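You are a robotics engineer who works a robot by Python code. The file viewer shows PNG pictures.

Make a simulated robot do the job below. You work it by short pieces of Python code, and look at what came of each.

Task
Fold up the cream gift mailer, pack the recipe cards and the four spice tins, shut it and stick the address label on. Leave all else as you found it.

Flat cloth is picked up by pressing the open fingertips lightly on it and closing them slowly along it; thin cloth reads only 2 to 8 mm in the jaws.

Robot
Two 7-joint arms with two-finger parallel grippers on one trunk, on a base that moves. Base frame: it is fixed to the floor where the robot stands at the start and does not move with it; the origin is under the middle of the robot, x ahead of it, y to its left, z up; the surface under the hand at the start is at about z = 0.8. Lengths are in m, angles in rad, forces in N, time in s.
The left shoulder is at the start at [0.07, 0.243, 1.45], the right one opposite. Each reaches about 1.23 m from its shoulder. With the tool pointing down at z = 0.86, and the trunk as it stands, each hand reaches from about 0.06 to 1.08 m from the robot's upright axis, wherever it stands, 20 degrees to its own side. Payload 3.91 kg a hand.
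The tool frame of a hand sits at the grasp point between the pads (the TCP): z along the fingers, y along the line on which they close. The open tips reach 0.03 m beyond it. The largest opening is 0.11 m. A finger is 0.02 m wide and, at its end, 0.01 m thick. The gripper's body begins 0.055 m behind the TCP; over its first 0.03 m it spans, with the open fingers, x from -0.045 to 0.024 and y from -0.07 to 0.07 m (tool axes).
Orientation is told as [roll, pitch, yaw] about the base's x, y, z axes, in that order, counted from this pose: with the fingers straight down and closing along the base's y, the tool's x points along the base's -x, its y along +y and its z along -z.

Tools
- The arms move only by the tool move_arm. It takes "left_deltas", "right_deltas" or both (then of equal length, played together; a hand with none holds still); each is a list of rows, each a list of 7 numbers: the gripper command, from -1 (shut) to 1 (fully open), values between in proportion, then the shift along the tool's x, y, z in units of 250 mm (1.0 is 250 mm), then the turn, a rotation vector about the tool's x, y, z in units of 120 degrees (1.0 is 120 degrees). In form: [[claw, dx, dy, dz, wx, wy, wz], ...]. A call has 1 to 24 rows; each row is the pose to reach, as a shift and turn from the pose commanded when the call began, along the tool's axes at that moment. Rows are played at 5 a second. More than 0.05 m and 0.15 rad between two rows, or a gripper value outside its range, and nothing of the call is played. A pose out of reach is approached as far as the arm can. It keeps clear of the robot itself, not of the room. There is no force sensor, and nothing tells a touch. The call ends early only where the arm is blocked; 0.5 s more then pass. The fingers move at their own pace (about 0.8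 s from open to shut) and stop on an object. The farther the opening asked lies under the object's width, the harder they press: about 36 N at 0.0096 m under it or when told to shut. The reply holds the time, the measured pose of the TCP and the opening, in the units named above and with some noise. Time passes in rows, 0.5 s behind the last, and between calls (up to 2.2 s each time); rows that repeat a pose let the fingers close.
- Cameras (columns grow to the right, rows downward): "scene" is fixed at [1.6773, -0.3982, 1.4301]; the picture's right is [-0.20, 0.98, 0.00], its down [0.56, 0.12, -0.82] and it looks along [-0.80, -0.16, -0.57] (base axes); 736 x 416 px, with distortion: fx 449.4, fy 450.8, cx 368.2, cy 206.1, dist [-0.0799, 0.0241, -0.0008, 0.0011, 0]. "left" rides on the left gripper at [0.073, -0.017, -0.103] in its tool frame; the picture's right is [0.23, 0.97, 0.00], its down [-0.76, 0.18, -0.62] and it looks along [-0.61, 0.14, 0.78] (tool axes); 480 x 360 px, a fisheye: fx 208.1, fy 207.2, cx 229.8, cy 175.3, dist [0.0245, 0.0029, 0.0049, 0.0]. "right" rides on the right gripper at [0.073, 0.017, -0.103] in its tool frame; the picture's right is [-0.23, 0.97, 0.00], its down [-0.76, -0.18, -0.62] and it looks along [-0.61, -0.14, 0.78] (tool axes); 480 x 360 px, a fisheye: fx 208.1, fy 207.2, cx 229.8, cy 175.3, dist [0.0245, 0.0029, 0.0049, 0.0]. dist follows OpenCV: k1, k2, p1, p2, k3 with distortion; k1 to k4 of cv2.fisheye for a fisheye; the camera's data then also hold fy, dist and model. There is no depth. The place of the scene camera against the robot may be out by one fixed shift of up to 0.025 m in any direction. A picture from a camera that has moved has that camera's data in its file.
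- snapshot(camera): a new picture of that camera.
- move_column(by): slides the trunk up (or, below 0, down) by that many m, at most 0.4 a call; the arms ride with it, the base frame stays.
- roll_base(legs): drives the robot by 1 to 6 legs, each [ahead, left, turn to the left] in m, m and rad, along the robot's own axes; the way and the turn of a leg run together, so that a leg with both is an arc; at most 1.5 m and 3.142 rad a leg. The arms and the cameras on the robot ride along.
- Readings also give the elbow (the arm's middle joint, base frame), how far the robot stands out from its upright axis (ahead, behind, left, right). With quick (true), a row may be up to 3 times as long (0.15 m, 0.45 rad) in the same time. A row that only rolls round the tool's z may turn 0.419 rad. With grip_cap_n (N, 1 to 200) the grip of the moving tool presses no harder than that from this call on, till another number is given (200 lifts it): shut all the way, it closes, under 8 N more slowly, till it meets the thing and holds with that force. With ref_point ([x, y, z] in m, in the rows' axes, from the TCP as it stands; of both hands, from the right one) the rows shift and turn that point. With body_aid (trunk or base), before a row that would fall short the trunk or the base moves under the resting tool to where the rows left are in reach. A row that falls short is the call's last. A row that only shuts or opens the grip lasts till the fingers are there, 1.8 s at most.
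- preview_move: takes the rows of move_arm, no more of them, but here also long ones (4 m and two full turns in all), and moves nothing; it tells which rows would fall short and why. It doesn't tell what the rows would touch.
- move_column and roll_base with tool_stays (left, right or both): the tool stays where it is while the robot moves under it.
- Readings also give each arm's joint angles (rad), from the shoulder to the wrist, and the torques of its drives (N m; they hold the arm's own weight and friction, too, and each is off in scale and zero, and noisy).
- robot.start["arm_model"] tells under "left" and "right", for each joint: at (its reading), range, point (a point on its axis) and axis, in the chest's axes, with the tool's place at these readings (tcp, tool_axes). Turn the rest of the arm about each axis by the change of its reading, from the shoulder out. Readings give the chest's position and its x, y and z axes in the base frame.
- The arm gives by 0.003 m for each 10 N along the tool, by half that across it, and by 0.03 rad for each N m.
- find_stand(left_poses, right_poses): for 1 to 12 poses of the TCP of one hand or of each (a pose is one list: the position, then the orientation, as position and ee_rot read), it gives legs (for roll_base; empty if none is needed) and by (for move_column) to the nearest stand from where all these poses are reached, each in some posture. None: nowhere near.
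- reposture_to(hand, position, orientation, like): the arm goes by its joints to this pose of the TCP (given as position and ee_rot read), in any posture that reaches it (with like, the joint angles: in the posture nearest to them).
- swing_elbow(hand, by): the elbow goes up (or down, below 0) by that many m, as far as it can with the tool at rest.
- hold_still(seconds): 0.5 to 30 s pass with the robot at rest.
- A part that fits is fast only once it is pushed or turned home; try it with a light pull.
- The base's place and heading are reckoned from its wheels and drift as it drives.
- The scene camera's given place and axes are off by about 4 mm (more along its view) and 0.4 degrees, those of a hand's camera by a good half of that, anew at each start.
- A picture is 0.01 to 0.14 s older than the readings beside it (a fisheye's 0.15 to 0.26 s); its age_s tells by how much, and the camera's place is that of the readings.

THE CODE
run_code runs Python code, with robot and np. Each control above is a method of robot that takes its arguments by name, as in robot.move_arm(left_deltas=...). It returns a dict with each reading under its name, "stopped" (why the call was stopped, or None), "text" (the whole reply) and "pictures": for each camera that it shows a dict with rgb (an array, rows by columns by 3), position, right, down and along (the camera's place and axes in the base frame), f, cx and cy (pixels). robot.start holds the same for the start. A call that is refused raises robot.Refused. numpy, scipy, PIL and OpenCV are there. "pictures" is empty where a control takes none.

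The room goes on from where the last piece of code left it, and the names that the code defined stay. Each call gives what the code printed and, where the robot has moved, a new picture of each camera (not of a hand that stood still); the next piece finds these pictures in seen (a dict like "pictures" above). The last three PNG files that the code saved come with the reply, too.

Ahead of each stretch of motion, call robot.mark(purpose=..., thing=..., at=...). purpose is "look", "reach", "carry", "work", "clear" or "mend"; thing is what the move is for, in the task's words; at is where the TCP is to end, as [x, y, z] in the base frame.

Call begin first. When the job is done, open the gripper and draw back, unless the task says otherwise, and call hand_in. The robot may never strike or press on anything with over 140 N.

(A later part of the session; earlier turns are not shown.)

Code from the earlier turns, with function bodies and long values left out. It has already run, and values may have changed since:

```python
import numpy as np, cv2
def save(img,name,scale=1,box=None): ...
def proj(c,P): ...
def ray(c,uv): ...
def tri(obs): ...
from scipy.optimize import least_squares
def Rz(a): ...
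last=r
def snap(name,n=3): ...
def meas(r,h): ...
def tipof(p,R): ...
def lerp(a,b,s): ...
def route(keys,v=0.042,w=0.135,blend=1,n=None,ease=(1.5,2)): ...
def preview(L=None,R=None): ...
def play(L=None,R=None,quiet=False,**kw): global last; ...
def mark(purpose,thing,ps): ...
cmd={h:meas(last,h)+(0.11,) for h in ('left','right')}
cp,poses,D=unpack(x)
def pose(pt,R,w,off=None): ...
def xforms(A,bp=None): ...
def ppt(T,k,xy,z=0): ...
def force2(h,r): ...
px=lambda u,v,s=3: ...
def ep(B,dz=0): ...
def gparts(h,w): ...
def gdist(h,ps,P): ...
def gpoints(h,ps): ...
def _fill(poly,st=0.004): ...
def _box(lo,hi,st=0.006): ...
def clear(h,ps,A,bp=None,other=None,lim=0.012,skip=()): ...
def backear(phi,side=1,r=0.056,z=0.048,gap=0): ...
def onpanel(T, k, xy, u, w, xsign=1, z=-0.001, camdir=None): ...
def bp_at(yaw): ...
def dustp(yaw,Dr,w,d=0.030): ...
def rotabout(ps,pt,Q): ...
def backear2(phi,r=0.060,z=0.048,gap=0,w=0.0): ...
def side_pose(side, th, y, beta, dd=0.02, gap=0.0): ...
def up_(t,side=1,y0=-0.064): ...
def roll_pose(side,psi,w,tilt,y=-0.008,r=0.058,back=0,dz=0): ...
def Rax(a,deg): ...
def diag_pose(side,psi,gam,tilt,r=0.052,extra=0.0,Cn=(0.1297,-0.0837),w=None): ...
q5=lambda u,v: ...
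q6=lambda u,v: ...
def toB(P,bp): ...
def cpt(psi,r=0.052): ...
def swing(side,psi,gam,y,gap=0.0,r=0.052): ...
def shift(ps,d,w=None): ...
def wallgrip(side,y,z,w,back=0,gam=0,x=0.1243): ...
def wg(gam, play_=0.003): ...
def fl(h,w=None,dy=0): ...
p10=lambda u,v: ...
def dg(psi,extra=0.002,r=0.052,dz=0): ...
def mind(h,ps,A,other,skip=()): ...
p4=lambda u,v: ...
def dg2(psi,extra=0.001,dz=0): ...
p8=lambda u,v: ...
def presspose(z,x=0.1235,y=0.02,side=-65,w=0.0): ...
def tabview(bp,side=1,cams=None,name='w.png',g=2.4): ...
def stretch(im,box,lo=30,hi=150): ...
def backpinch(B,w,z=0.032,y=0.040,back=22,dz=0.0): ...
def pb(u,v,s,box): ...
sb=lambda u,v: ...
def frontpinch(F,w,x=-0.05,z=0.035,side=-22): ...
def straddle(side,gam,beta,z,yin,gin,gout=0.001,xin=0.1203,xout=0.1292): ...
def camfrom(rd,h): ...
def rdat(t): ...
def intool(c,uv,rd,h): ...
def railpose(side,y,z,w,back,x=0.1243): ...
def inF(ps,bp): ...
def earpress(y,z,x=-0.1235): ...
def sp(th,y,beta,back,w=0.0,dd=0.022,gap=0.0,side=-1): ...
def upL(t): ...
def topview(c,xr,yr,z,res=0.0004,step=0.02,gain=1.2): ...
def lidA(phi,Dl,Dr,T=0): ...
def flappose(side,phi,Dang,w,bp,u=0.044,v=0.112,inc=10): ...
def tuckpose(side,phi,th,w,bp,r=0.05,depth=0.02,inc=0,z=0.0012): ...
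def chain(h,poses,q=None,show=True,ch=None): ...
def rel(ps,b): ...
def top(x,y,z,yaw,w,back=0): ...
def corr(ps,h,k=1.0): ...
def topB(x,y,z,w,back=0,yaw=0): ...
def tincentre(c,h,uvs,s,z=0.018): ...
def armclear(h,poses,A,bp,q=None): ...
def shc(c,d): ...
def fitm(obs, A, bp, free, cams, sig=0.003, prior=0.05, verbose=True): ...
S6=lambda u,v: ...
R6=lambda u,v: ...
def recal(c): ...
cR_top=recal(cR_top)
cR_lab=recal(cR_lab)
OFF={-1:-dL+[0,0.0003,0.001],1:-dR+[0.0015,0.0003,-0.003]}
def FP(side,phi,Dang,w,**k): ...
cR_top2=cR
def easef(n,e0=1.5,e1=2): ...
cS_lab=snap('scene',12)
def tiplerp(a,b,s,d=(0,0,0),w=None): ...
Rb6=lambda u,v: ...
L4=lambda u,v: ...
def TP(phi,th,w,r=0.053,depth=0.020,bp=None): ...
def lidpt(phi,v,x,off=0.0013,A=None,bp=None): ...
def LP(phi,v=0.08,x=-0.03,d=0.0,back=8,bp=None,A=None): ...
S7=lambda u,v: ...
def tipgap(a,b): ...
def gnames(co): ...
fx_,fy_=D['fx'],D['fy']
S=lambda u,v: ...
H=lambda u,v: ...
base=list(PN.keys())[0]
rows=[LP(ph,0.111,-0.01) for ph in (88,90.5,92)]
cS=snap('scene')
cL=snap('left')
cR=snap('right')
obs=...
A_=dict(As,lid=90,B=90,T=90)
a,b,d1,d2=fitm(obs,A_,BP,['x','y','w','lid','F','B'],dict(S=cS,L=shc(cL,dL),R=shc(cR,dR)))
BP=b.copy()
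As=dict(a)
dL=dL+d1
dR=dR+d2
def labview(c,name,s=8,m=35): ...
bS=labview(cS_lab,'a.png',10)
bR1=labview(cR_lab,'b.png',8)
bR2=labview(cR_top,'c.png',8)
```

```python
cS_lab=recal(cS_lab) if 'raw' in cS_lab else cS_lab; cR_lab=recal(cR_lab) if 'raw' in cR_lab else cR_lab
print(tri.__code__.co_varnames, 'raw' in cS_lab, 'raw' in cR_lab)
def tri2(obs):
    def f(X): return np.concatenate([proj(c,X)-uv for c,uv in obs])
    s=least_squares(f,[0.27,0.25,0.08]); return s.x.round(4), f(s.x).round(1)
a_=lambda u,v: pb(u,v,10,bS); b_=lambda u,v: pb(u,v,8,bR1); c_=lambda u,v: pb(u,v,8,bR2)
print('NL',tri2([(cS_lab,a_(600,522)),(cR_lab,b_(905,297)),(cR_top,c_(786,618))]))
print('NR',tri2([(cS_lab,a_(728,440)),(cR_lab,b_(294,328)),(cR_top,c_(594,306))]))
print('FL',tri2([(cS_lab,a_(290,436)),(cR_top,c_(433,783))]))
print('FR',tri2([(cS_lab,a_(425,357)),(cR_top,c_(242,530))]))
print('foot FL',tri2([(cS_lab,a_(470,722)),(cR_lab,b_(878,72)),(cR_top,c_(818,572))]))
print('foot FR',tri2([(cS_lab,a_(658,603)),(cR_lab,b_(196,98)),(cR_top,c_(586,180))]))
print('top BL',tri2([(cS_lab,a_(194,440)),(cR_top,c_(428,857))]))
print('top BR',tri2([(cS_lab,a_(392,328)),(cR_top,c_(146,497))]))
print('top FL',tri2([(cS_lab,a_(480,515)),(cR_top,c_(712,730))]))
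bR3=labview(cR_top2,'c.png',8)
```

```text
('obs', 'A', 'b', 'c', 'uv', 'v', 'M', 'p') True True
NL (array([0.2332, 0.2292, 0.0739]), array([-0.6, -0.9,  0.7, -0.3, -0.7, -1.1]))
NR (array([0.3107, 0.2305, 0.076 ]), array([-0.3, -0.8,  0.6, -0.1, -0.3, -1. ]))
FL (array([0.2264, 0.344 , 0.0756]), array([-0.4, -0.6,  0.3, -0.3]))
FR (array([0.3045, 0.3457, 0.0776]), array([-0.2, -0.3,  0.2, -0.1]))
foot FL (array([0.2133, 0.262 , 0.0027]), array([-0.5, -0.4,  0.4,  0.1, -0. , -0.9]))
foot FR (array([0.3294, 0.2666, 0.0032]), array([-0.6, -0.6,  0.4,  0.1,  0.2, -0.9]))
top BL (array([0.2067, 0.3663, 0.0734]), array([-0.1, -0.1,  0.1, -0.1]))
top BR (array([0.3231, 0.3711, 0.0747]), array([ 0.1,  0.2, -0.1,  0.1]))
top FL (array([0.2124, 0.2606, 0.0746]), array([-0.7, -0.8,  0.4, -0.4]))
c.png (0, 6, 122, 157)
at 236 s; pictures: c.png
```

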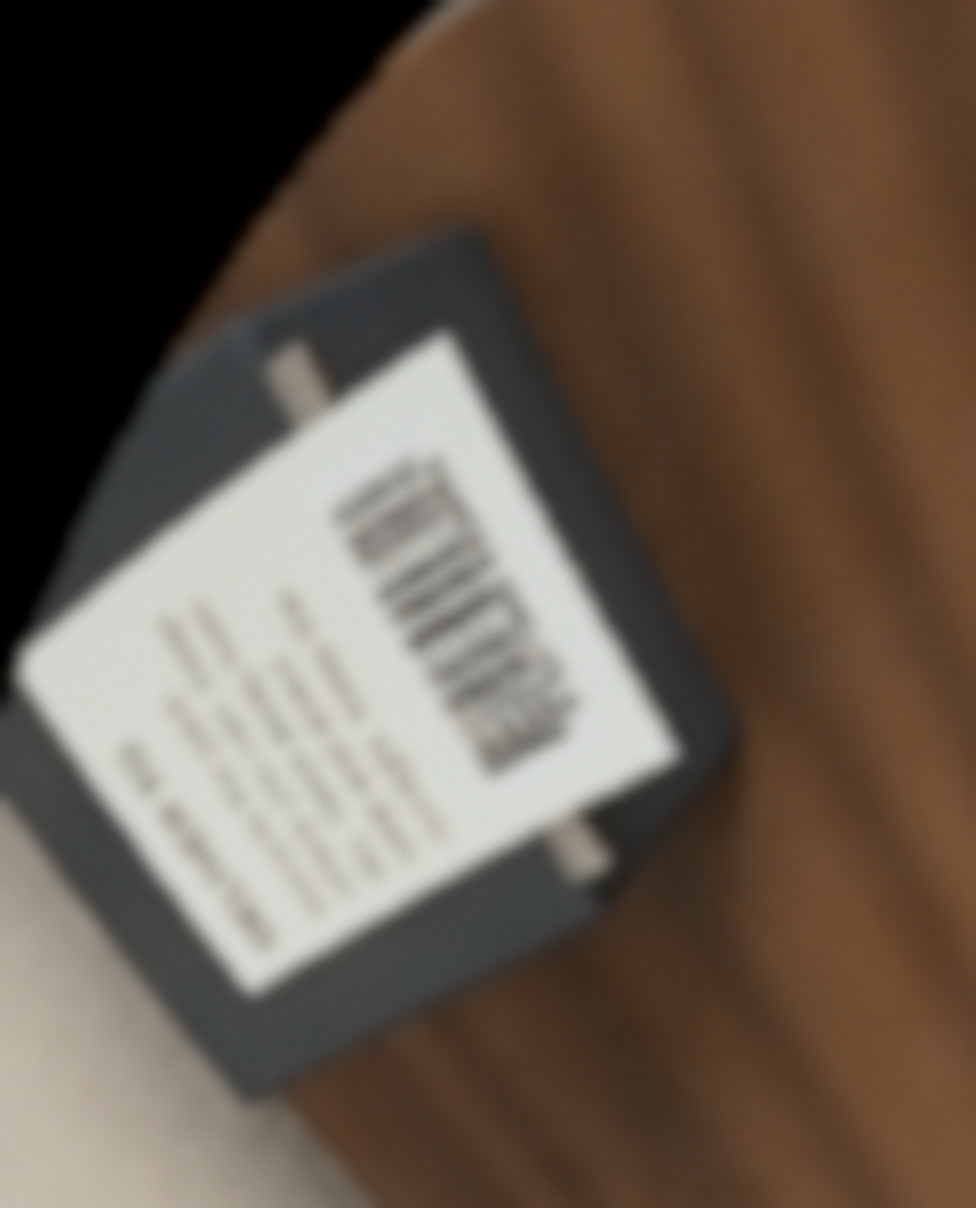

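```python
def Rlab(yaw,pitch,roll):
    # roll 0: camera up; +90: camera to the left (tool y up); -90: camera to the right
    y_,p_=np.radians(yaw),np.radians(pitch)
    z=np.array([-np.sin(y_)*np.cos(p_),np.cos(y_)*np.cos(p_),-np.sin(p_)]); r=np.array([np.cos(y_),np.sin(y_),0]); u=np.cross(r,z)
    x=np.cos(np.radians(roll))*u-np.sin(np.radians(roll))*r
    return np.c_[x,np.cross(z,x),z]
print(Rlab(3,0,90).round(2)); print(Rlab(90,0,-16).round(2), cmd['right'][1].round(2))
# rail size from the hand camera
ctool=dict(cL['raw']) 
m=meas(last,'left')
for uv in ((110,463),(165,374),(740,461),(775,539)):
    d=m[1].T@np.ravel(ray(cL,H(*uv))); o=m[1].T@(cL['position']-m[0]); t=(0.024-o[0])/d[0]; print((o+t*d).round(4))
print([ (j['range']) for j in robot.start['arm_model']['right']['joints']] if isinstance(robot.start['arm_model']['right'],dict) and 'joints' in robot.start['arm_model']['right'] else robot.start['arm_model']['right'])
for roll in (90,-90):
    print('roll',roll)
    ps=[pose([0.18,-0.15,0.095],Rlab(75,8,0),0),pose([0.11,-0.12,0.07],Rlab(45,20,roll*0.3),0),pose([0.22,-0.12,0.14],Rlab(25,20,roll*0.6),0),pose([0.27,0.1,0.11],Rlab(3,8,roll),0),pose([0.272,0.248,0.075],Rlab(3,4,roll),0),pose([0.2,0.05,0.15],Rlab(3,8,roll),0),pose([0.065,-0.072,0.10],Rlab(3,12,roll),0)]
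    chain('right',ps)
```

```text
[[-1.    0.   -0.05]
 [-0.05  0.    1.  ]
 [ 0.    1.   -0.  ]]
[[ 0.    0.   -1.  ]
 [ 0.28  0.96  0.  ]
 [ 0.96 -0.28 -0.  ]] [[-0.02 -0.02 -1.  ]
 [ 0.27  0.96 -0.02]
 [ 0.96 -0.27 -0.02]]
[ 0.024  -0.055  -0.0756]
[ 0.024  -0.0555 -0.0564]
[ 0.024   0.0589 -0.0557]
[ 0.024   0.0583 -0.0756]
{'at': [-0.05655, 0.65397, 0.2906, 1.9916, 0.72152, -2.01236, 0.04381], 'range': [[-1.15192, 2.96706], [-0.40143, 2.56563], [-2.56563, 2.56563], [0.03491, 2.51327], [-2.86234, 2.86234], [-2.00713, 2.00713], [-3.00197, 3.00197]], 'point': [[0.0588, -0.1501, 0.0018], [0.0588, -0.2368, 0.0021], [0.0525, -0.336, -0.1261], [0.0737, -0.5759, -0.4205], [0.2303, -0.5932, -0.3751], [0.5348, -0.5787, -0.2258], [0.5356, -0.5791, -0.2808]], 'axis': [[0.0, -1.0, 0.004], [-0.9988, 0.0002, 0.0489], [-0.0388, -0.6115, -0.7903], [-0.2577, -0.758, 0.5991], [0.8971, 0.0427, 0.4398], [0.0437, -0.999, 0.0079], [0.0141, -0.0073, -0.9999]], 'slides': [False, False, False, False, False, False, False], 'tcp': [0.5375, -0.5801, -0.4158], 'tool_axes': [[-0.9999, 0.0, -0.0141], [0.0001, 1.0, -0.0073], [0.0141, -0.0073, -0.9999]]}
roll 90
right [ 0.7   1.12 -1.83  2.05 -2.43 -0.49 -0.1 ] e 0.0 elb [ 0.76 -0.3   0.44] wr [ 0.39 -0.21  0.13]
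right [ 0.23  0.94 -1.35  2.16 -0.93 -0.54 -2.08] e 0.0 elb [ 0.71 -0.38  0.31] wr [ 0.25 -0.26  0.14]
right [ 0.22  1.12 -1.37  2.34 -0.93 -0.91 -2.41] e 0.0 elb [ 0.77 -0.4   0.39] wr [ 0.31 -0.31  0.21]
right [ 0.42  0.92 -1.31  1.98 -0.91 -1.1  -2.84] e 0.0 elb [ 0.7  -0.32  0.33] wr [ 0.28 -0.12  0.14]
right [ 0.54  0.77 -1.28  1.64 -0.98 -0.93 -2.71] e 0.0 elb [ 0.64 -0.25  0.3 ] wr [0.28 0.03 0.09]
right [ 0.47  0.86 -1.4   2.11 -0.88 -1.27 -2.97] e 0.0 elb [ 0.68 -0.3   0.31] wr [ 0.21 -0.17  0.18]
right [ 0.59  0.59 -1.78  2.09 -0.88 -1.64 -2.96] e 0.0 elb [ 0.56 -0.22  0.26] wr [ 0.08 -0.28  0.15]
roll -90
right [ 0.7   1.12 -1.83  2.05 -2.43 -0.49 -0.1 ] e 0.0 elb [ 0.76 -0.3   0.44] wr [ 0.39 -0.21  0.13]
right [ 0.27  0.94 -1.39  2.16 -0.94 -0.56 -1.11] e 0.0 elb [ 0.71 -0.37  0.32] wr [ 0.25 -0.26  0.14]
right [ 0.06  1.09 -1.18  2.34 -0.92 -0.84 -0.59] e 0.0 elb [ 0.76 -0.44  0.37] wr [ 0.31 -0.31  0.21]
right [ 0.1   0.81 -0.89  1.98 -0.96 -0.9   0.12] e 0.0 elb [ 0.67 -0.41  0.26] wr [ 0.28 -0.12  0.14]
right [ 0.28  0.66 -0.88  1.64 -1.07 -0.73  0.26] e 0.0 elb [ 0.6  -0.33  0.23] wr [0.28 0.03 0.09]
right [ 0.08  0.74 -0.93  2.11 -0.95 -1.02 -0.03] e 0.0 elb [ 0.64 -0.42  0.24] wr [ 0.21 -0.17  0.18]
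right [-0.02  0.52 -1.09  2.09 -1.12 -1.17 -0.13] e 0.0 elb [ 0.54 -0.47  0.17] wr [ 0.08 -0.28  0.15]
at 236 s; pictures: none, as the robot has not moved
```

```python
OFF[1]=-dR; OFF[-1]=-dL
def wallpush(x,z,F,R,w,extra=0.0):
    T=xforms(dict(As,F=F),BP); n=Rz(BP[3])@np.array([0,1.,0])
    P=np.ravel(ppt(T,'F',(x,-D['fy']-z),-0.0013))+OFF[1]+extra*n
    C=np.array([[sx*0.0085,sy*(w/2+0.008),0.028] for sx in(-1,1) for sy in(-1,1)]); c=C[np.argmax(C@R.T@n)]
    return pose(P,R,w,c)
Rp=Rlab(55,12,-22)
W0=wallpush(0.05,0.064,As['F'],Rp,0.006,-0.012); W1=wallpush(0.05,0.064,As['F'],Rp,0.006); W2=wallpush(0.05,0.064,90,Rp,0.006,0.0005)
for p in (W0,W1,W2): print(tipof(p[0],p[1]).round(4),clear('right',shift(p,dR),As,BP,cmd['left'],0.025))
kk=[cmd['right'],pose([0.180,-0.145,0.099],Rlab(80,3,-17),0.006),pose([0.135,-0.152,0.078],Rlab(62,9,-21),0.006),W0]
Rr=route(kk,v=0.03,w=0.11,ease=(1.5,0.5))+[W1,lerp(W1,W2,0.5),W2]
print(len(Rr))
for p in Rr: print(tipof(p[0],p[1]).round(4),clear('right',shift(p,dR),As,BP,cmd['left'],0.025))
qs=chain('right',Rr)
Lh=shift(cmd['left'],(0,0,-0.003))
print(preview(L=[Lh]*len(Rr),R=Rr))
```

```text
[ 0.0949 -0.1405  0.0594] ['F/tip+ 10', 'lid/tip+ 24', 'T/tip+ 20']
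[ 0.0943 -0.1286  0.0594] ['F/tip+ -0', 'lid/tip+ 16', 'T/tip+ 8', 'eFr/rail 22']
[ 0.0939 -0.1199  0.0601] ['F/tip+ -4', 'lid/tip+ 11', 'T/tip+ 1', 'eFr/rail 16', 'Sr/rail 19', 'tr/rail 22']
11
[ 0.1783 -0.1104  0.0977] ['F/tip+ 9', 'lid/tip+ 13', 'T/tip+ 18', 'eFr/tip+ 6', 'Sr/tip+ 4', 'tr/tip+ 4', 'Ir/tip+ 9', 'Dr/tip+ 14']
[ 0.1791 -0.1295  0.0984] ['F/tip+ 7', 'lid/tip+ 21', 'T/tip+ 24', 'eFr/tip+ 9', 'Sr/tip+ 13', 'tr/tip+ 17', 'Ir/tip+ 20']
[ 0.1754 -0.1441  0.0969] ['F/tip+ 19', 'eFr/tip+ 20']
[ 0.163  -0.1474  0.0913] ['F/tip+ 20', 'eFr/tip+ 23']
[ 0.1499 -0.1495  0.0851] ['F/tip+ 20']
[ 0.1358 -0.1506  0.0784] ['F/tip+ 19']
[ 0.1128 -0.1456  0.0677] ['F/tip+ 14']
[ 0.0949 -0.1405  0.0594] ['F/tip+ 10', 'lid/tip+ 24', 'T/tip+ 20']
[ 0.0943 -0.1286  0.0594] ['F/tip+ -0', 'lid/tip+ 16', 'T/tip+ 8', 'eFr/rail 22']
[ 0.0941 -0.1242  0.0598] ['F/tip+ -2', 'lid/tip+ 13', 'T/tip+ 4', 'eFr/rail 19', 'Sr/rail 22']
[ 0.0939 -0.1199  0.0601] ['F/tip+ -4', 'lid/tip+ 11', 'T/tip+ 1', 'eFr/rail 16', 'Sr/rail 19', 'tr/rail 22']
right [ 1.01  1.   -2.1   1.88 -2.68 -0.76  0.5 ] e 0.0 elb [ 0.73 -0.21  0.47] wr [ 0.4  -0.11  0.1 ]
right [ 0.93  1.05 -2.05  1.95 -2.59 -0.69  0.39] e 0.0001 elb [ 0.74 -0.24  0.46] wr [ 0.4  -0.15  0.11]
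right [ 0.83  1.08 -1.97  2.   -2.47 -0.62  0.25] e 0.0001 elb [ 0.75 -0.27  0.45] wr [ 0.39 -0.19  0.11]
right [ 0.72  1.08 -1.88  2.03 -2.31 -0.55  0.11] e 0.0001 elb [ 0.75 -0.29  0.43] wr [ 0.37 -0.21  0.11]
right [ 0.6   1.07 -1.76  2.06 -2.12 -0.5  -0.08] e 0.0 elb [ 0.75 -0.31  0.41] wr [ 0.35 -0.23  0.11]
right [ 0.48  1.04 -1.65  2.08 -1.89 -0.46 -0.3 ] e 0.0 elb [ 0.74 -0.33  0.38] wr [ 0.33 -0.25  0.11]
right [ 0.4   0.99 -1.56  2.08 -1.64 -0.45 -0.55] e 0.0 elb [ 0.73 -0.34  0.35] wr [ 0.29 -0.26  0.11]
right [ 0.37  0.94 -1.53  2.08 -1.47 -0.48 -0.72] e 0.0001 elb [ 0.71 -0.35  0.33] wr [ 0.27 -0.26  0.1 ]
right [ 0.38  0.94 -1.53  2.07 -1.46 -0.46 -0.71] e 0.0 elb [ 0.71 -0.34  0.33] wr [ 0.27 -0.25  0.1 ]
right [ 0.38  0.94 -1.53  2.06 -1.46 -0.46 -0.71] e 0.0 elb [ 0.71 -0.34  0.33] wr [ 0.27 -0.25  0.11]
right [ 0.39  0.94 -1.52  2.06 -1.45 -0.45 -0.71] e 0.0 elb [ 0.71 -0.34  0.33] wr [ 0.27 -0.24  0.11]
every row is in reach
None
at 236 s; pictures: scene
```

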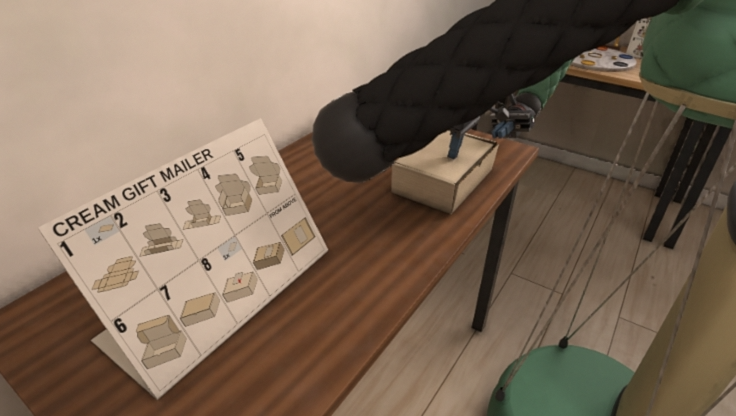

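```python
W0=wallpush(0.05,0.070,As['F'],Rp,0.006,-0.012); W1=wallpush(0.05,0.070,As['F'],Rp,0.006); W2=wallpush(0.05,0.070,90,Rp,0.006,0.0005)
kk=[cmd['right'],pose([0.184,-0.122,0.106],Rlab(86,1,-16),0.006),pose([0.178,-0.148,0.100],Rlab(78,3,-17),0.006),pose([0.135,-0.152,0.081],Rlab(62,9,-21),0.006),W0]
Rr=route(kk,v=0.03,w=0.11,ease=(1.5,0.5))
print(len(Rr),[clear('right',shift(p,dR),As,BP,cmd['left'],0.012) for p in Rr])
Lh=shift(cmd['left'],(0,0,-0.003))
Rall=Rr+[W1,lerp(W1,W2,0.5),W2]
mark('work','front wall of the cream gift mailer',W2)
r=play(L=[Lh]*len(Rall),R=Rall)
print(force2('left',last),force2('right',last))
cS=snap('scene'); cL=snap('left'); cR=snap('right')
save(cS['rgb'],'s.png',7,(370,85,540,220)); save(cL['rgb'],'l.png',2); save(cR['rgb'],'r.png',2)
```

```text
8 [['F/tip+ 12', 'eFr/tip+ 9', 'Sr/tip+ 7', 'tr/tip+ 7'], [], [], [], [], [], [], ['F/tip+ 10']]
left tip [ 0.0324 -0.0518  0.0823] err mm [0.9 0.5 5.2] rot [ 0.2 -0.3  0.1] w 0.0002 elb [-0.46 -0.15  0.35] 
   q [0.899, 0.578, -1.607, 2.091, 0.733, -1.497, 1.555] tq [38.41, 0.39, 14.41, 17.82, 1.14, -0.59, -0.23]
right tip [ 0.0973 -0.1217  0.067 ] err mm [ 3.4 -1.9  0.7] rot [0.6 0.  0. ] w 0.0047 elb [ 0.71 -0.35  0.33] 
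   q [0.361, 0.944, -1.497, 2.086, -1.442, -0.452, -0.752] tq [19.91, 20.42, 9.87, 12.81, -0.03, -1.0, 0.04]
t 238.4 stopped None chest [ 0.064 -0.561  0.648] {"left joints allow a turn about the tool's z of": [5.236, -2.618], "right joints allow a turn about the tool's z of": [6.283, -2.269]}
[0.4 3.2 7. ] [ 3.  -6.9  1.9]
at 238 s; pictures: scene, right, s.png, l.png, r.png
```

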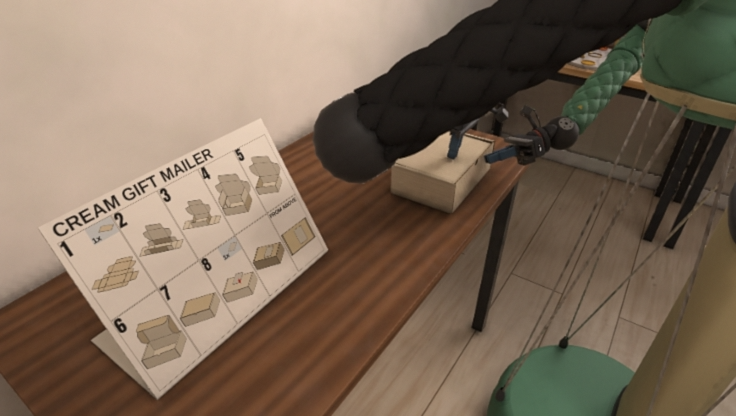

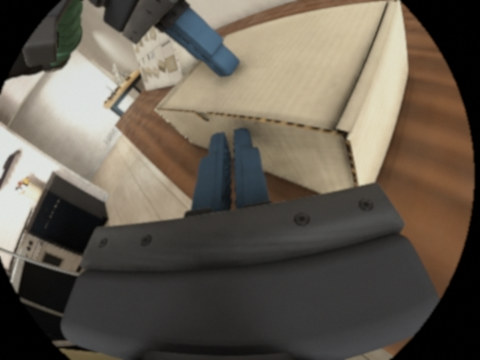

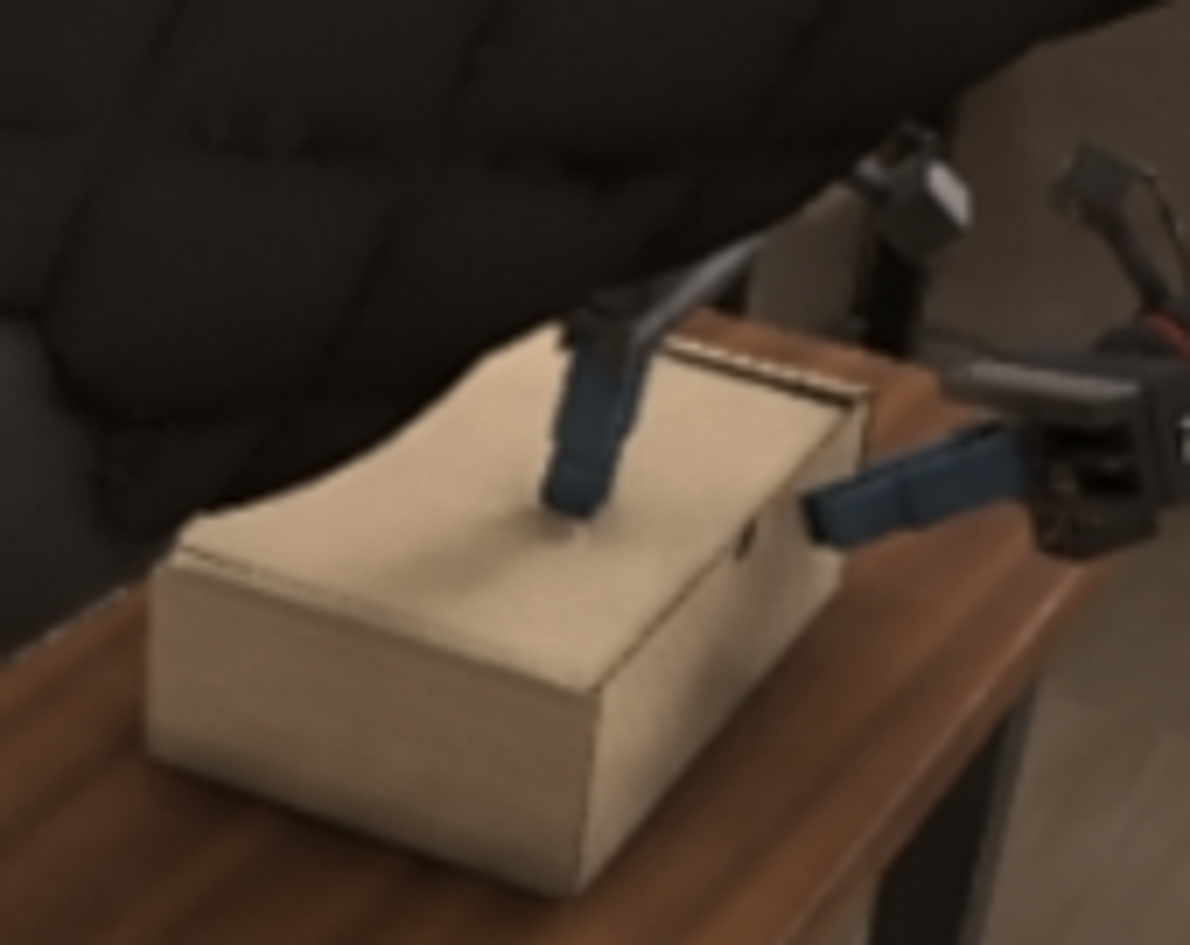

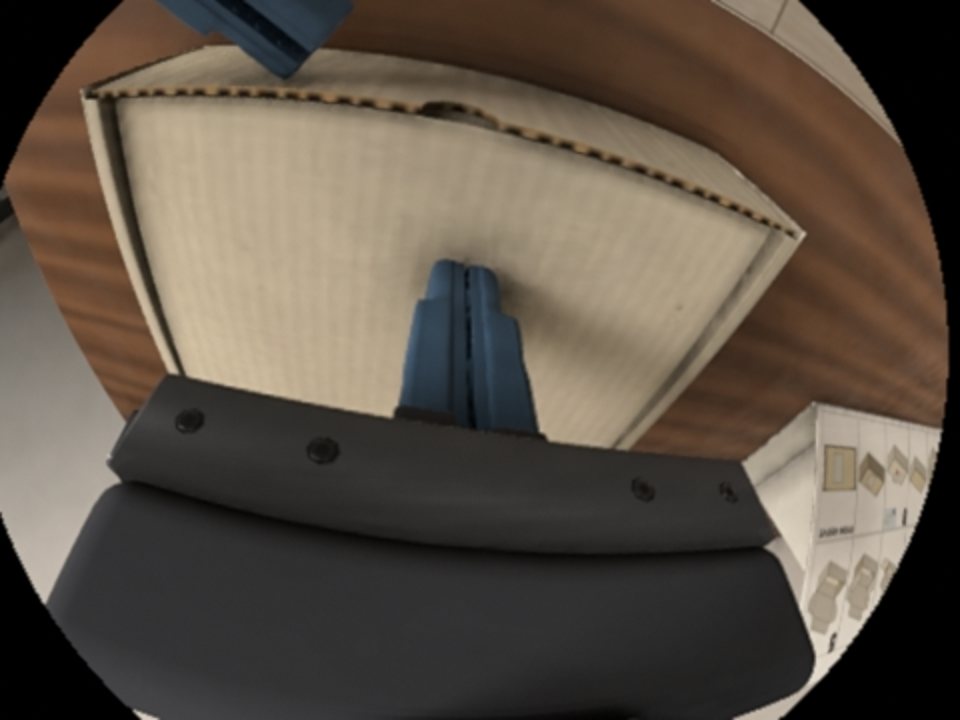

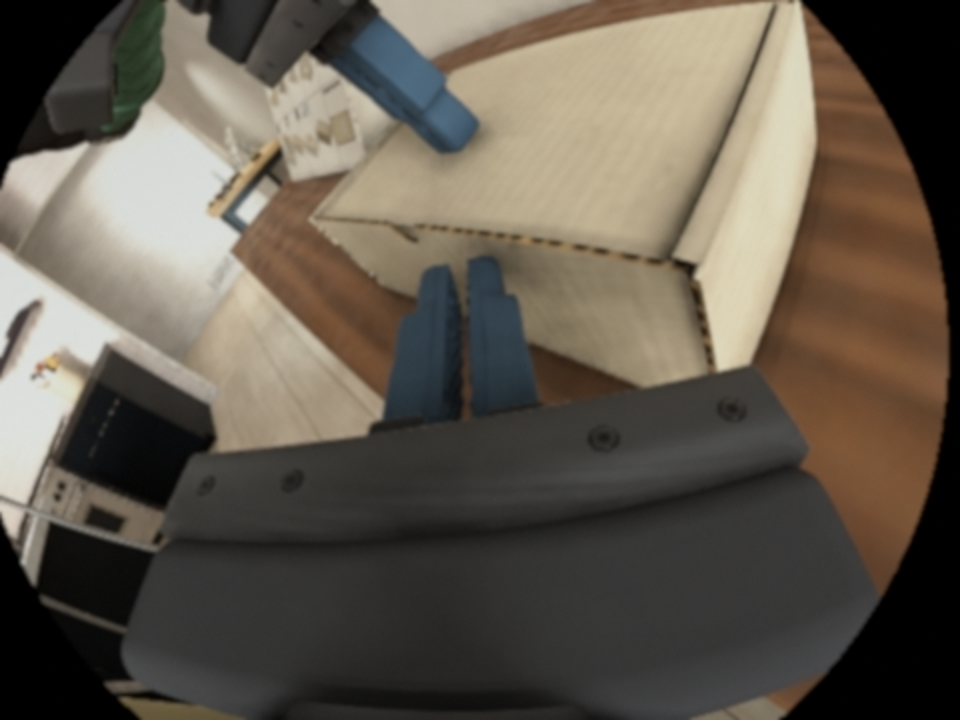

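```python
As['F']=89.5; As['B']=90.0; As['lid']=91.3; BP[3]=np.radians(4.0)
Rg=Rlab(2.7,4,-90); lab_n=np.array([0.272,0.2299,0.0750]); lab_u=np.array([-np.sin(np.radians(2.7)),np.cos(np.radians(2.7)),0])
PRE=pose(lab_n-0.022*lab_u,Rg,0.024,(0,0,0.028))
kk=[cmd['right'],pose([0.105,-0.140,0.072],Rlab(53,12,-24),0.006),pose([0.175,-0.150,0.098],Rlab(38,14,-40),0.008),pose([0.250,-0.085,0.112],Rlab(22,14,-58),0.014),pose([0.277,0.06,0.098],Rlab(8,8,-80),0.022),pose(lab_n-0.06*lab_u+(0,0,0.003),Rg,0.024,(0,0,0.028)),PRE]
Rr=route(kk,v=0.04,w=0.125)
print(len(Rr))
for p in Rr: print(tipof(p[0],p[1]).round(4),round(p[2],3),clear('right',shift(p,dR),As,BP,cmd['left'],0.03))
print(armclear('right',Rr,As,BP)[0])
qs=chain('right',Rr[::3]+[Rr[-1]])
Lup=shift(cmd['left'],(0,0,0.032))
Lr=[cmd['left']]*6+route([cmd['left'],Lup],v=0.012)
Lr+= [Lup]*(len(Rr)-len(Lr))
preview(L=Lr,R=Rr)
```

```text
18
[ 0.1004 -0.1299  0.0694] 0.006 ['F/tip+ 9', 'lid/tip+ 13', 'T/tip+ 13']
[ 0.1185 -0.1417  0.0772] 0.006 ['F/tip+ 22', 'lid/tip+ 26', 'T/tip+ 26']
[ 0.138  -0.1445  0.0845] 0.007 ['F/tip+ 28']
[ 0.1576 -0.1473  0.0917] 0.008 []
[ 0.177  -0.1458  0.098 ] 0.008 []
[ 0.196  -0.1314  0.1022] 0.01 []
[ 0.2151 -0.1149  0.1058] 0.011 []
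[ 0.2341 -0.0984  0.1092] 0.013 []
[ 0.2498 -0.0774  0.1108] 0.014 []
[ 0.2573 -0.0448  0.1084] 0.016 []
[ 0.2636 -0.0105  0.1051] 0.018 []
[0.27   0.0236 0.1018] 0.02 []
[0.2756 0.0581 0.0978] 0.022 []
[0.2763 0.0955 0.0916] 0.023 []
[0.2755 0.1328 0.0848] 0.023 []
[0.2748 0.1702 0.0787] 0.024 ['table 27']
[0.2735 0.1985 0.0758] 0.024 ['table 24']
[0.273  0.2079 0.075 ] 0.024 ['table 24']
['box 179', 'box 205', 'box 223', 'box 240', 'box 252', 'box 253', 'box 250', 'box 248', 'box 239', 'box 216', 'box 191', 'box 168', 'box 147', 'box 130', 'box 121', 'box 114', 'box 115', 'box 115']
right [ 0.35  0.96 -1.49  2.09 -1.42 -0.46 -0.73] e 0.0 elb [ 0.71 -0.35  0.33] wr [ 0.27 -0.26  0.11]
right [ 0.25  1.04 -1.45  2.19 -1.3  -0.67 -0.63] e 0.0001 elb [ 0.74 -0.39  0.36] wr [ 0.3  -0.31  0.14]
right [ 0.2   1.09 -1.37  2.22 -1.2  -0.82 -0.4 ] e 0.0 elb [ 0.76 -0.41  0.37] wr [ 0.32 -0.3   0.16]
right [ 0.2   1.06 -1.27  2.17 -1.1  -0.91 -0.14] e 0.0 elb [ 0.75 -0.4   0.37] wr [ 0.32 -0.25  0.15]
right [ 0.24  0.94 -1.16  2.01 -1.03 -0.96  0.13] e 0.0 elb [ 0.71 -0.38  0.32] wr [ 0.31 -0.16  0.13]
right [ 0.31  0.79 -1.08  1.78 -1.05 -0.92  0.33] e 0.0 elb [ 0.65 -0.33  0.27] wr [ 0.29 -0.05  0.09]
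right [ 0.36  0.76 -1.08  1.71 -1.04 -0.88  0.34] e 0.0 elb [ 0.64 -0.31  0.27] wr [ 0.28 -0.01  0.09]
every row is in reach
at 238 s; pictures: scene
```

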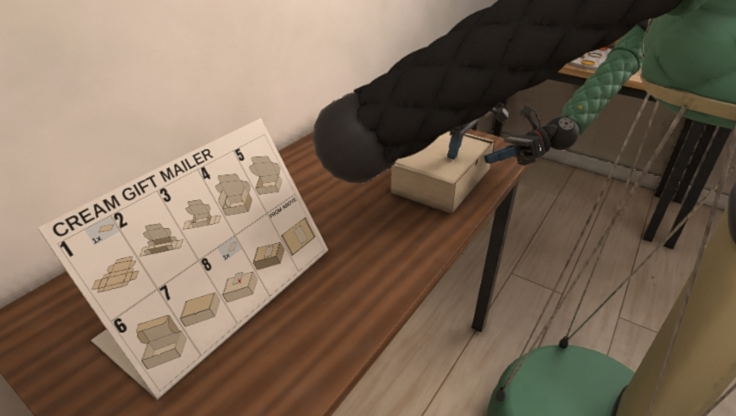

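```python
mark('reach','address label',PRE)
r=play(L=Lr,R=Rr)
print(force2('left',last),force2('right',last))
cS=snap('scene'); cL=snap('left'); cR=snap('right')
save(cS['rgb'],'s.png',7,(370,85,540,220)); save(cL['rgb'],'l.png',2); save(cR['rgb'],'r.png',2)
```

```text
left tip [ 0.0306 -0.0536  0.1106] err mm [-0.8 -1.2  1.5] rot [-0.1 -0.2 -0. ] w 0.0002 elb [-0.47 -0.15  0.37] 
   q [0.927, 0.583, -1.595, 2.135, 0.77, -1.536, 1.571] tq [45.86, -0.5, 20.18, 18.73, 0.3, -0.54, -0.31]
right tip [0.2765 0.2073 0.0782] err mm [ 3.4 -0.6  2.9] rot [ 0.6  0.3 -0.2] w 0.0243 elb [ 0.65 -0.32  0.27] 
   q [0.346, 0.766, -1.073, 1.74, -1.052, -0.904, 0.34] tq [27.25, 20.45, 10.54, 12.87, -0.57, -0.17, -0.01]
t 242.4 stopped None chest [ 0.064 -0.559  0.651] {"left joints allow a turn about the tool's z of": [5.236, -2.618], "right joints allow a turn about the tool's z of": [5.585, -4.014]}
[ 0.6 -0.4 -3.3] [-0.4  0.6 -0.4]
at 242 s; pictures: scene, right, left, s.png, l.png, r.png
```

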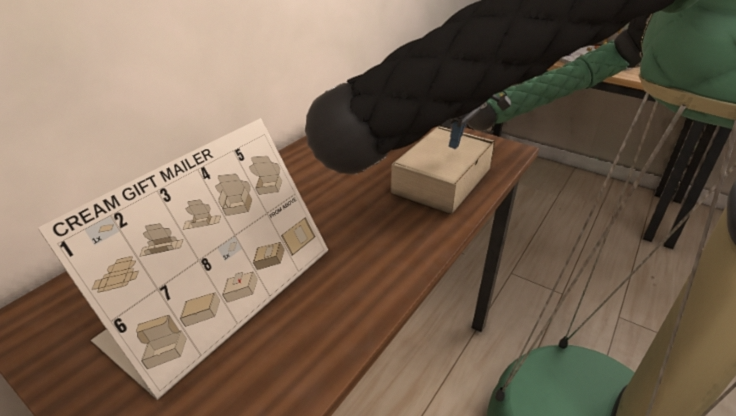

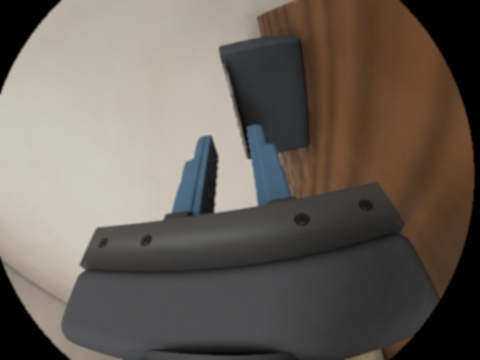

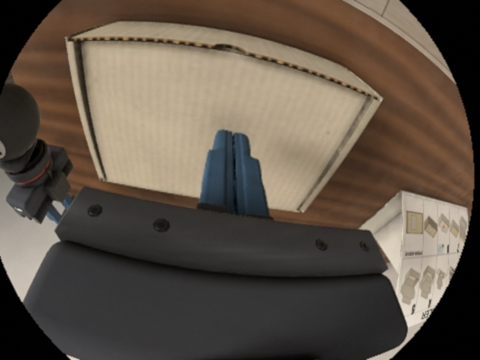

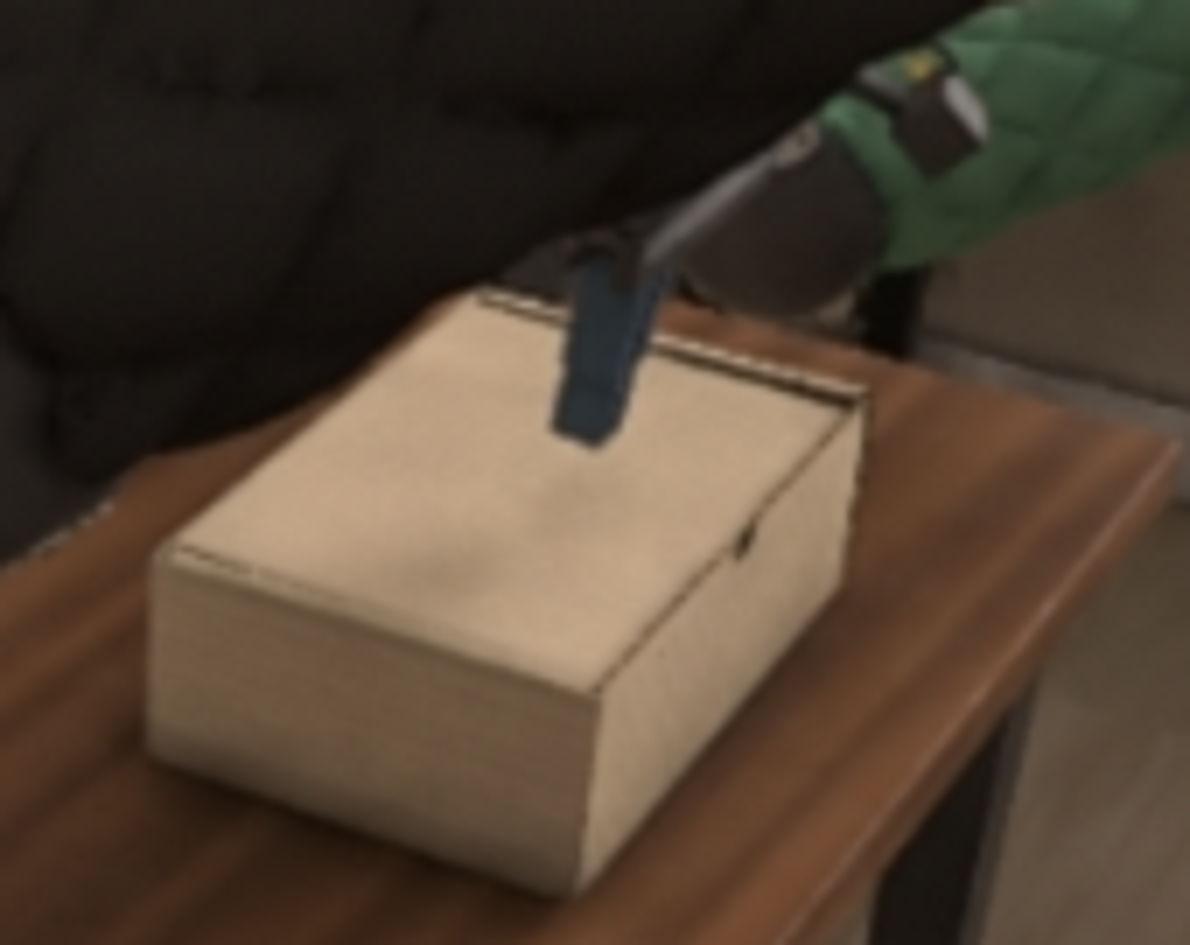

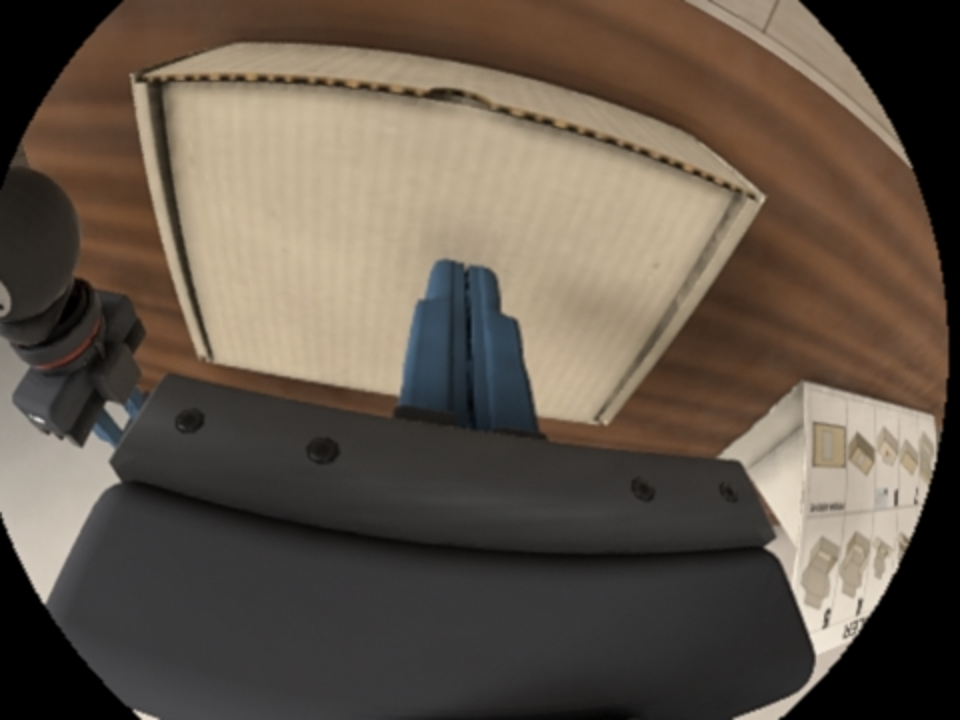

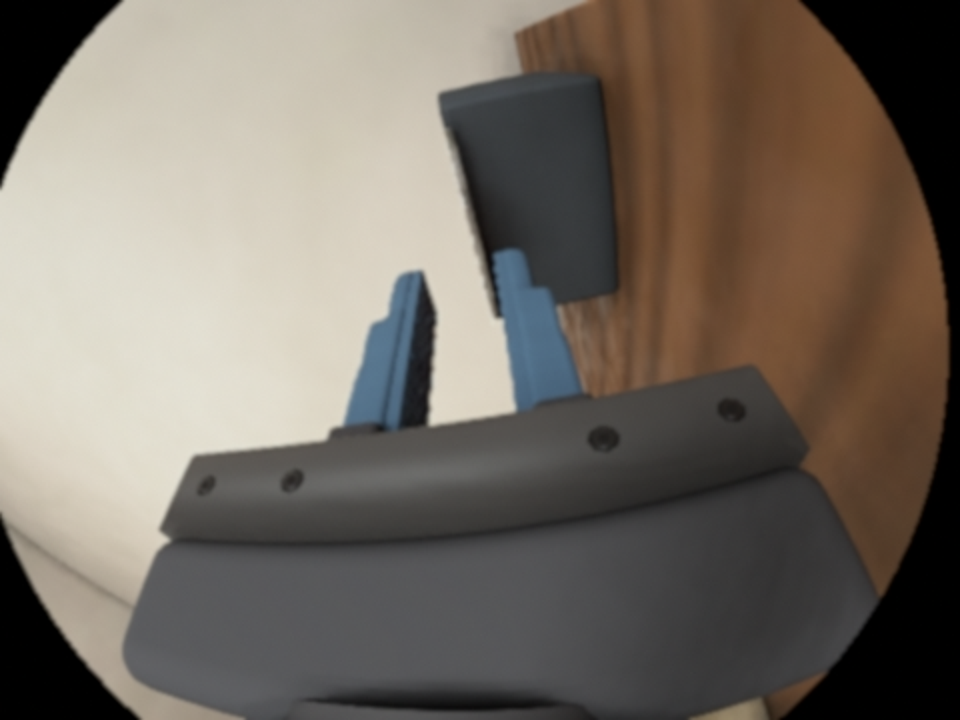

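```python
cR=snap('right',6); print(cR['position'].round(4))
bx=(190,30,320,170)
save(cR['rgb'],'r.png',8,bx)
LAB=np.array([[0.2332,0.2292,0.075],[0.3107,0.2305,0.075],[0.3045,0.3457,0.075],[0.2264,0.344,0.075]])
DS=np.array([[0.2133,0.262,0.0027],[0.3294,0.2666,0.003],[0.3294,0.2666,0.0745],[0.2124,0.2606,0.0745]])
print(((proj(cR,LAB)-bx[:2]+0.5)*8).round(0)); print(((proj(cR,DS)-bx[:2]+0.5)*8).round(0))
cS2=snap('scene',4); save(cS2['rgb'],'s.png',2)
```

```text
[0.3531 0.0787 0.0695]
[[ 429. 1094.]
 [ 258.  449.]
 [ 243.  292.]
 [ 357.  723.]]
[[ 928.  946.]
 [ 847.   82.]
 [ 208.  205.]
 [ 435. 1068.]]
at 242 s; pictures: r.png, s.png
```

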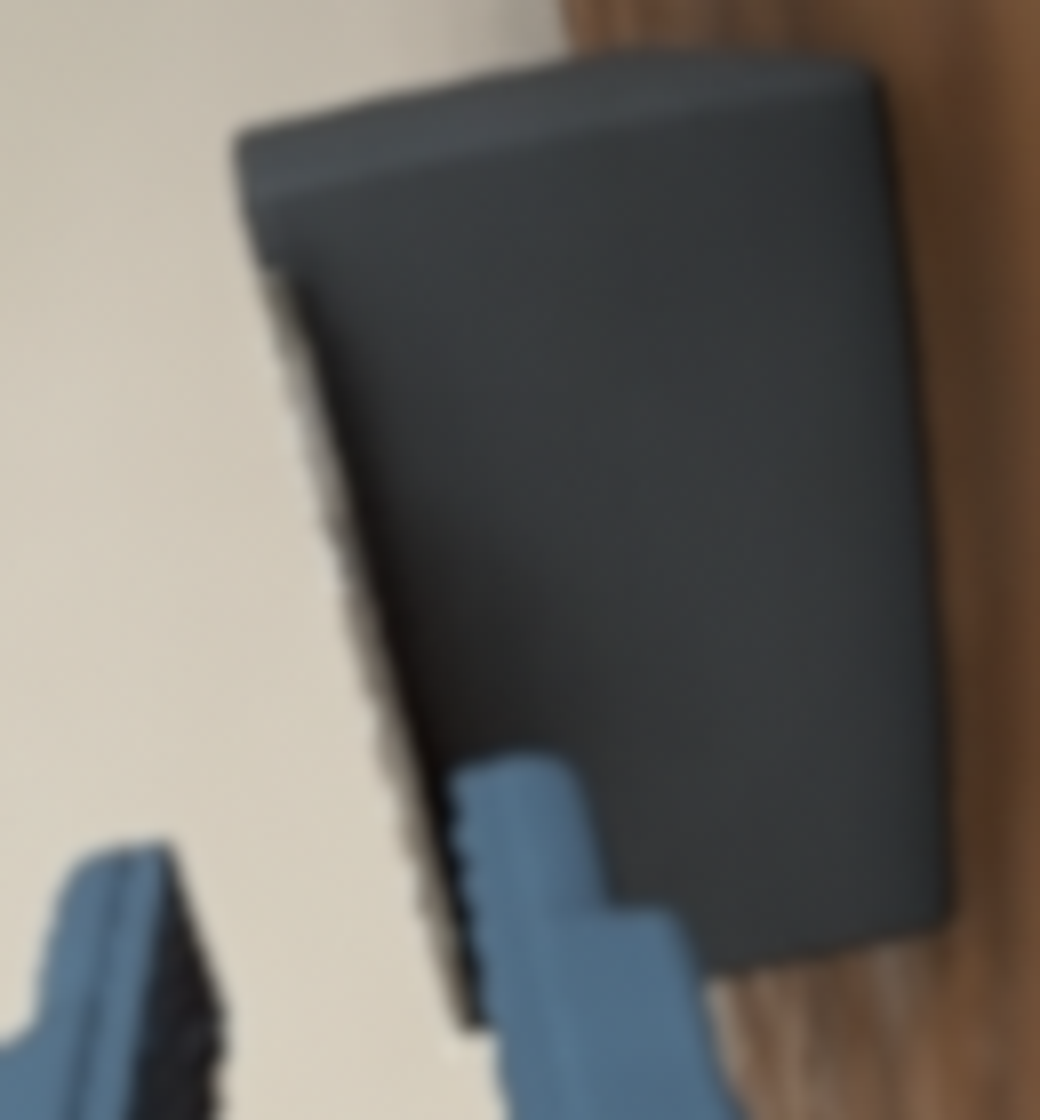

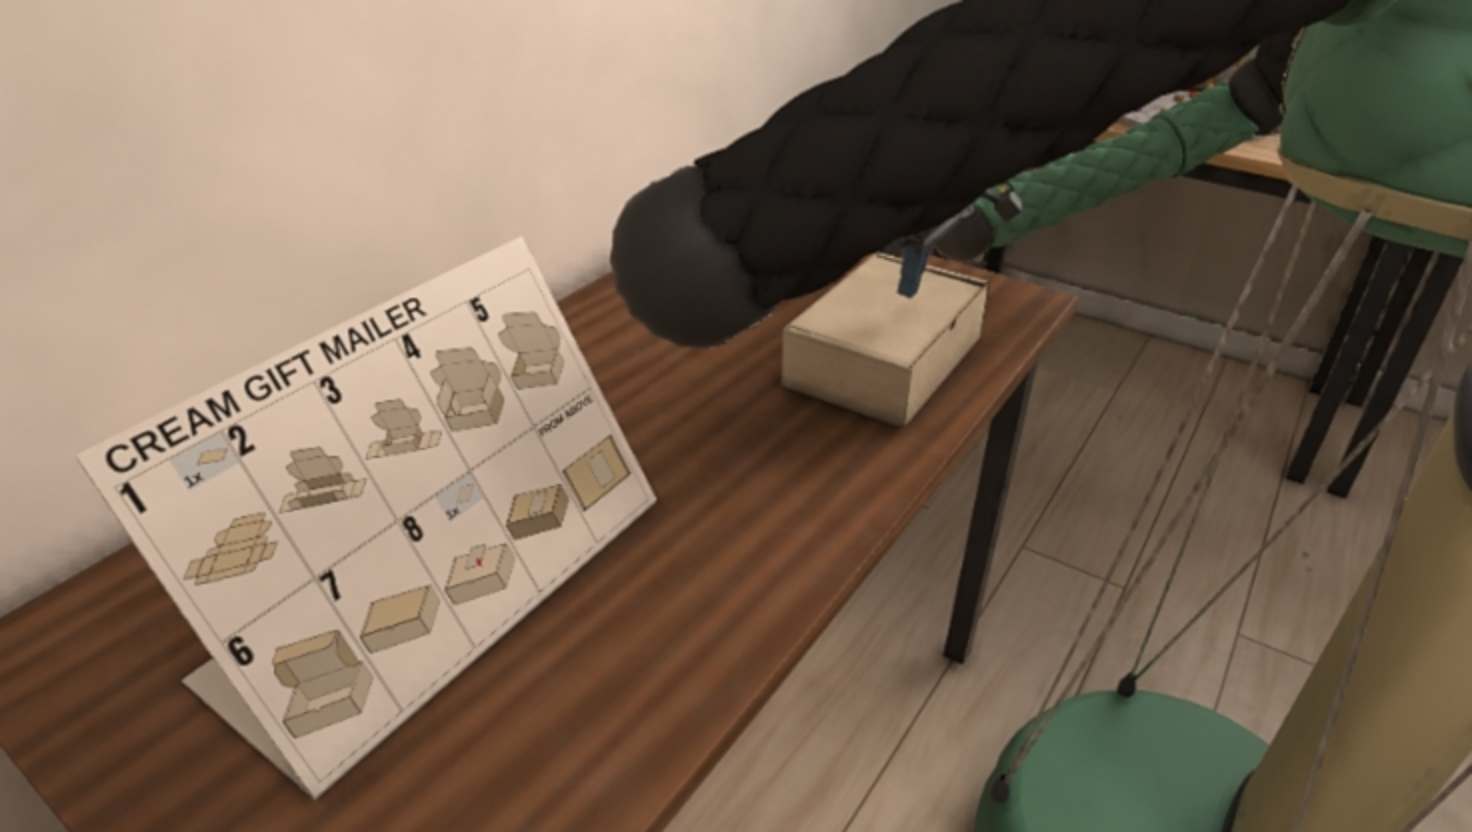

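```python
ob=[pb(u,v,8,bx) for u,v in ((955,920),(875,68),(245,200),(462,1032))]
s=least_squares(lambda d:np.r_[(proj(cR,DS+d)-np.array(ob)).ravel(),d[1]*300],np.zeros(3)); print(s.x.round(4),s.fun.round(1))
dlab=s.x; labn=lab_n+dlab; print(labn)
Rg=Rlab(2.7,1.5,-90)
trk=np.array([0.003,-0.0005,0.0025])
G=pose(labn+0.018*lab_u-trk+(0,0,0.0003),Rg,0.016,(0,0,0.028))
g1=lerp(cmd['right'],G,0.35); g1=(np.r_[g1[0][:2],G[0][2]+0.001],G[1],0.022)
Rr=[g1,shift(lerp(g1,G,0.7),(0,0,0),0.018),G]
for p in Rr: print(tipof(p[0],p[1]).round(4),clear('right',shift(p,trk-dlab),As,BP,cmd['left'],0.03))
mark('reach','address label',G)
r=play(R=Rr)
cR=snap('right',4); save(cR['rgb'],'r.png',6,(150,10,340,230)); print(force2('right',last))
```

```text
[ 0.0003  0.0039 -0.0047] [-0.8  0.3 -0.2  0.4  0.5 -1.6  0.2  1.3  1.2]
[0.2723 0.2338 0.0703]
[0.2714 0.2235 0.0691] ['table 18']
[0.2694 0.2437 0.0684] ['disp/tip+ 21', 'table 18']
[0.2685 0.2523 0.0681] ['disp/tip+ 12', 'table 17']
left tip [ 0.0306 -0.0536  0.1106] err mm [-0.9 -1.3  1.5] rot [-0.  -0.4 -0.1] w 0.0002 elb [-0.47 -0.15  0.37] 
   q [0.927, 0.583, -1.595, 2.135, 0.77, -1.536, 1.573] tq [45.59, -0.95, 19.91, 18.48, 0.34, -0.54, -0.28]
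right tip [0.27   0.253  0.0714] err mm [1.4 0.7 3. ] rot [ 0.6 -0.1 -0.2] w 0.0161 elb [ 0.62 -0.29  0.26] 
   q [0.389, 0.705, -1.059, 1.625, -1.119, -0.86, 0.394] tq [29.54, 18.37, 11.67, 12.51, -0.55, -0.09, -0.01]
t 243.5 stopped None chest [ 0.064 -0.559  0.651] {"right joints allow a turn about the tool's z of": [5.934, -3.665]}
[-0.2  0.3 -0.1]
at 243 s; pictures: scene, right, r.png
```

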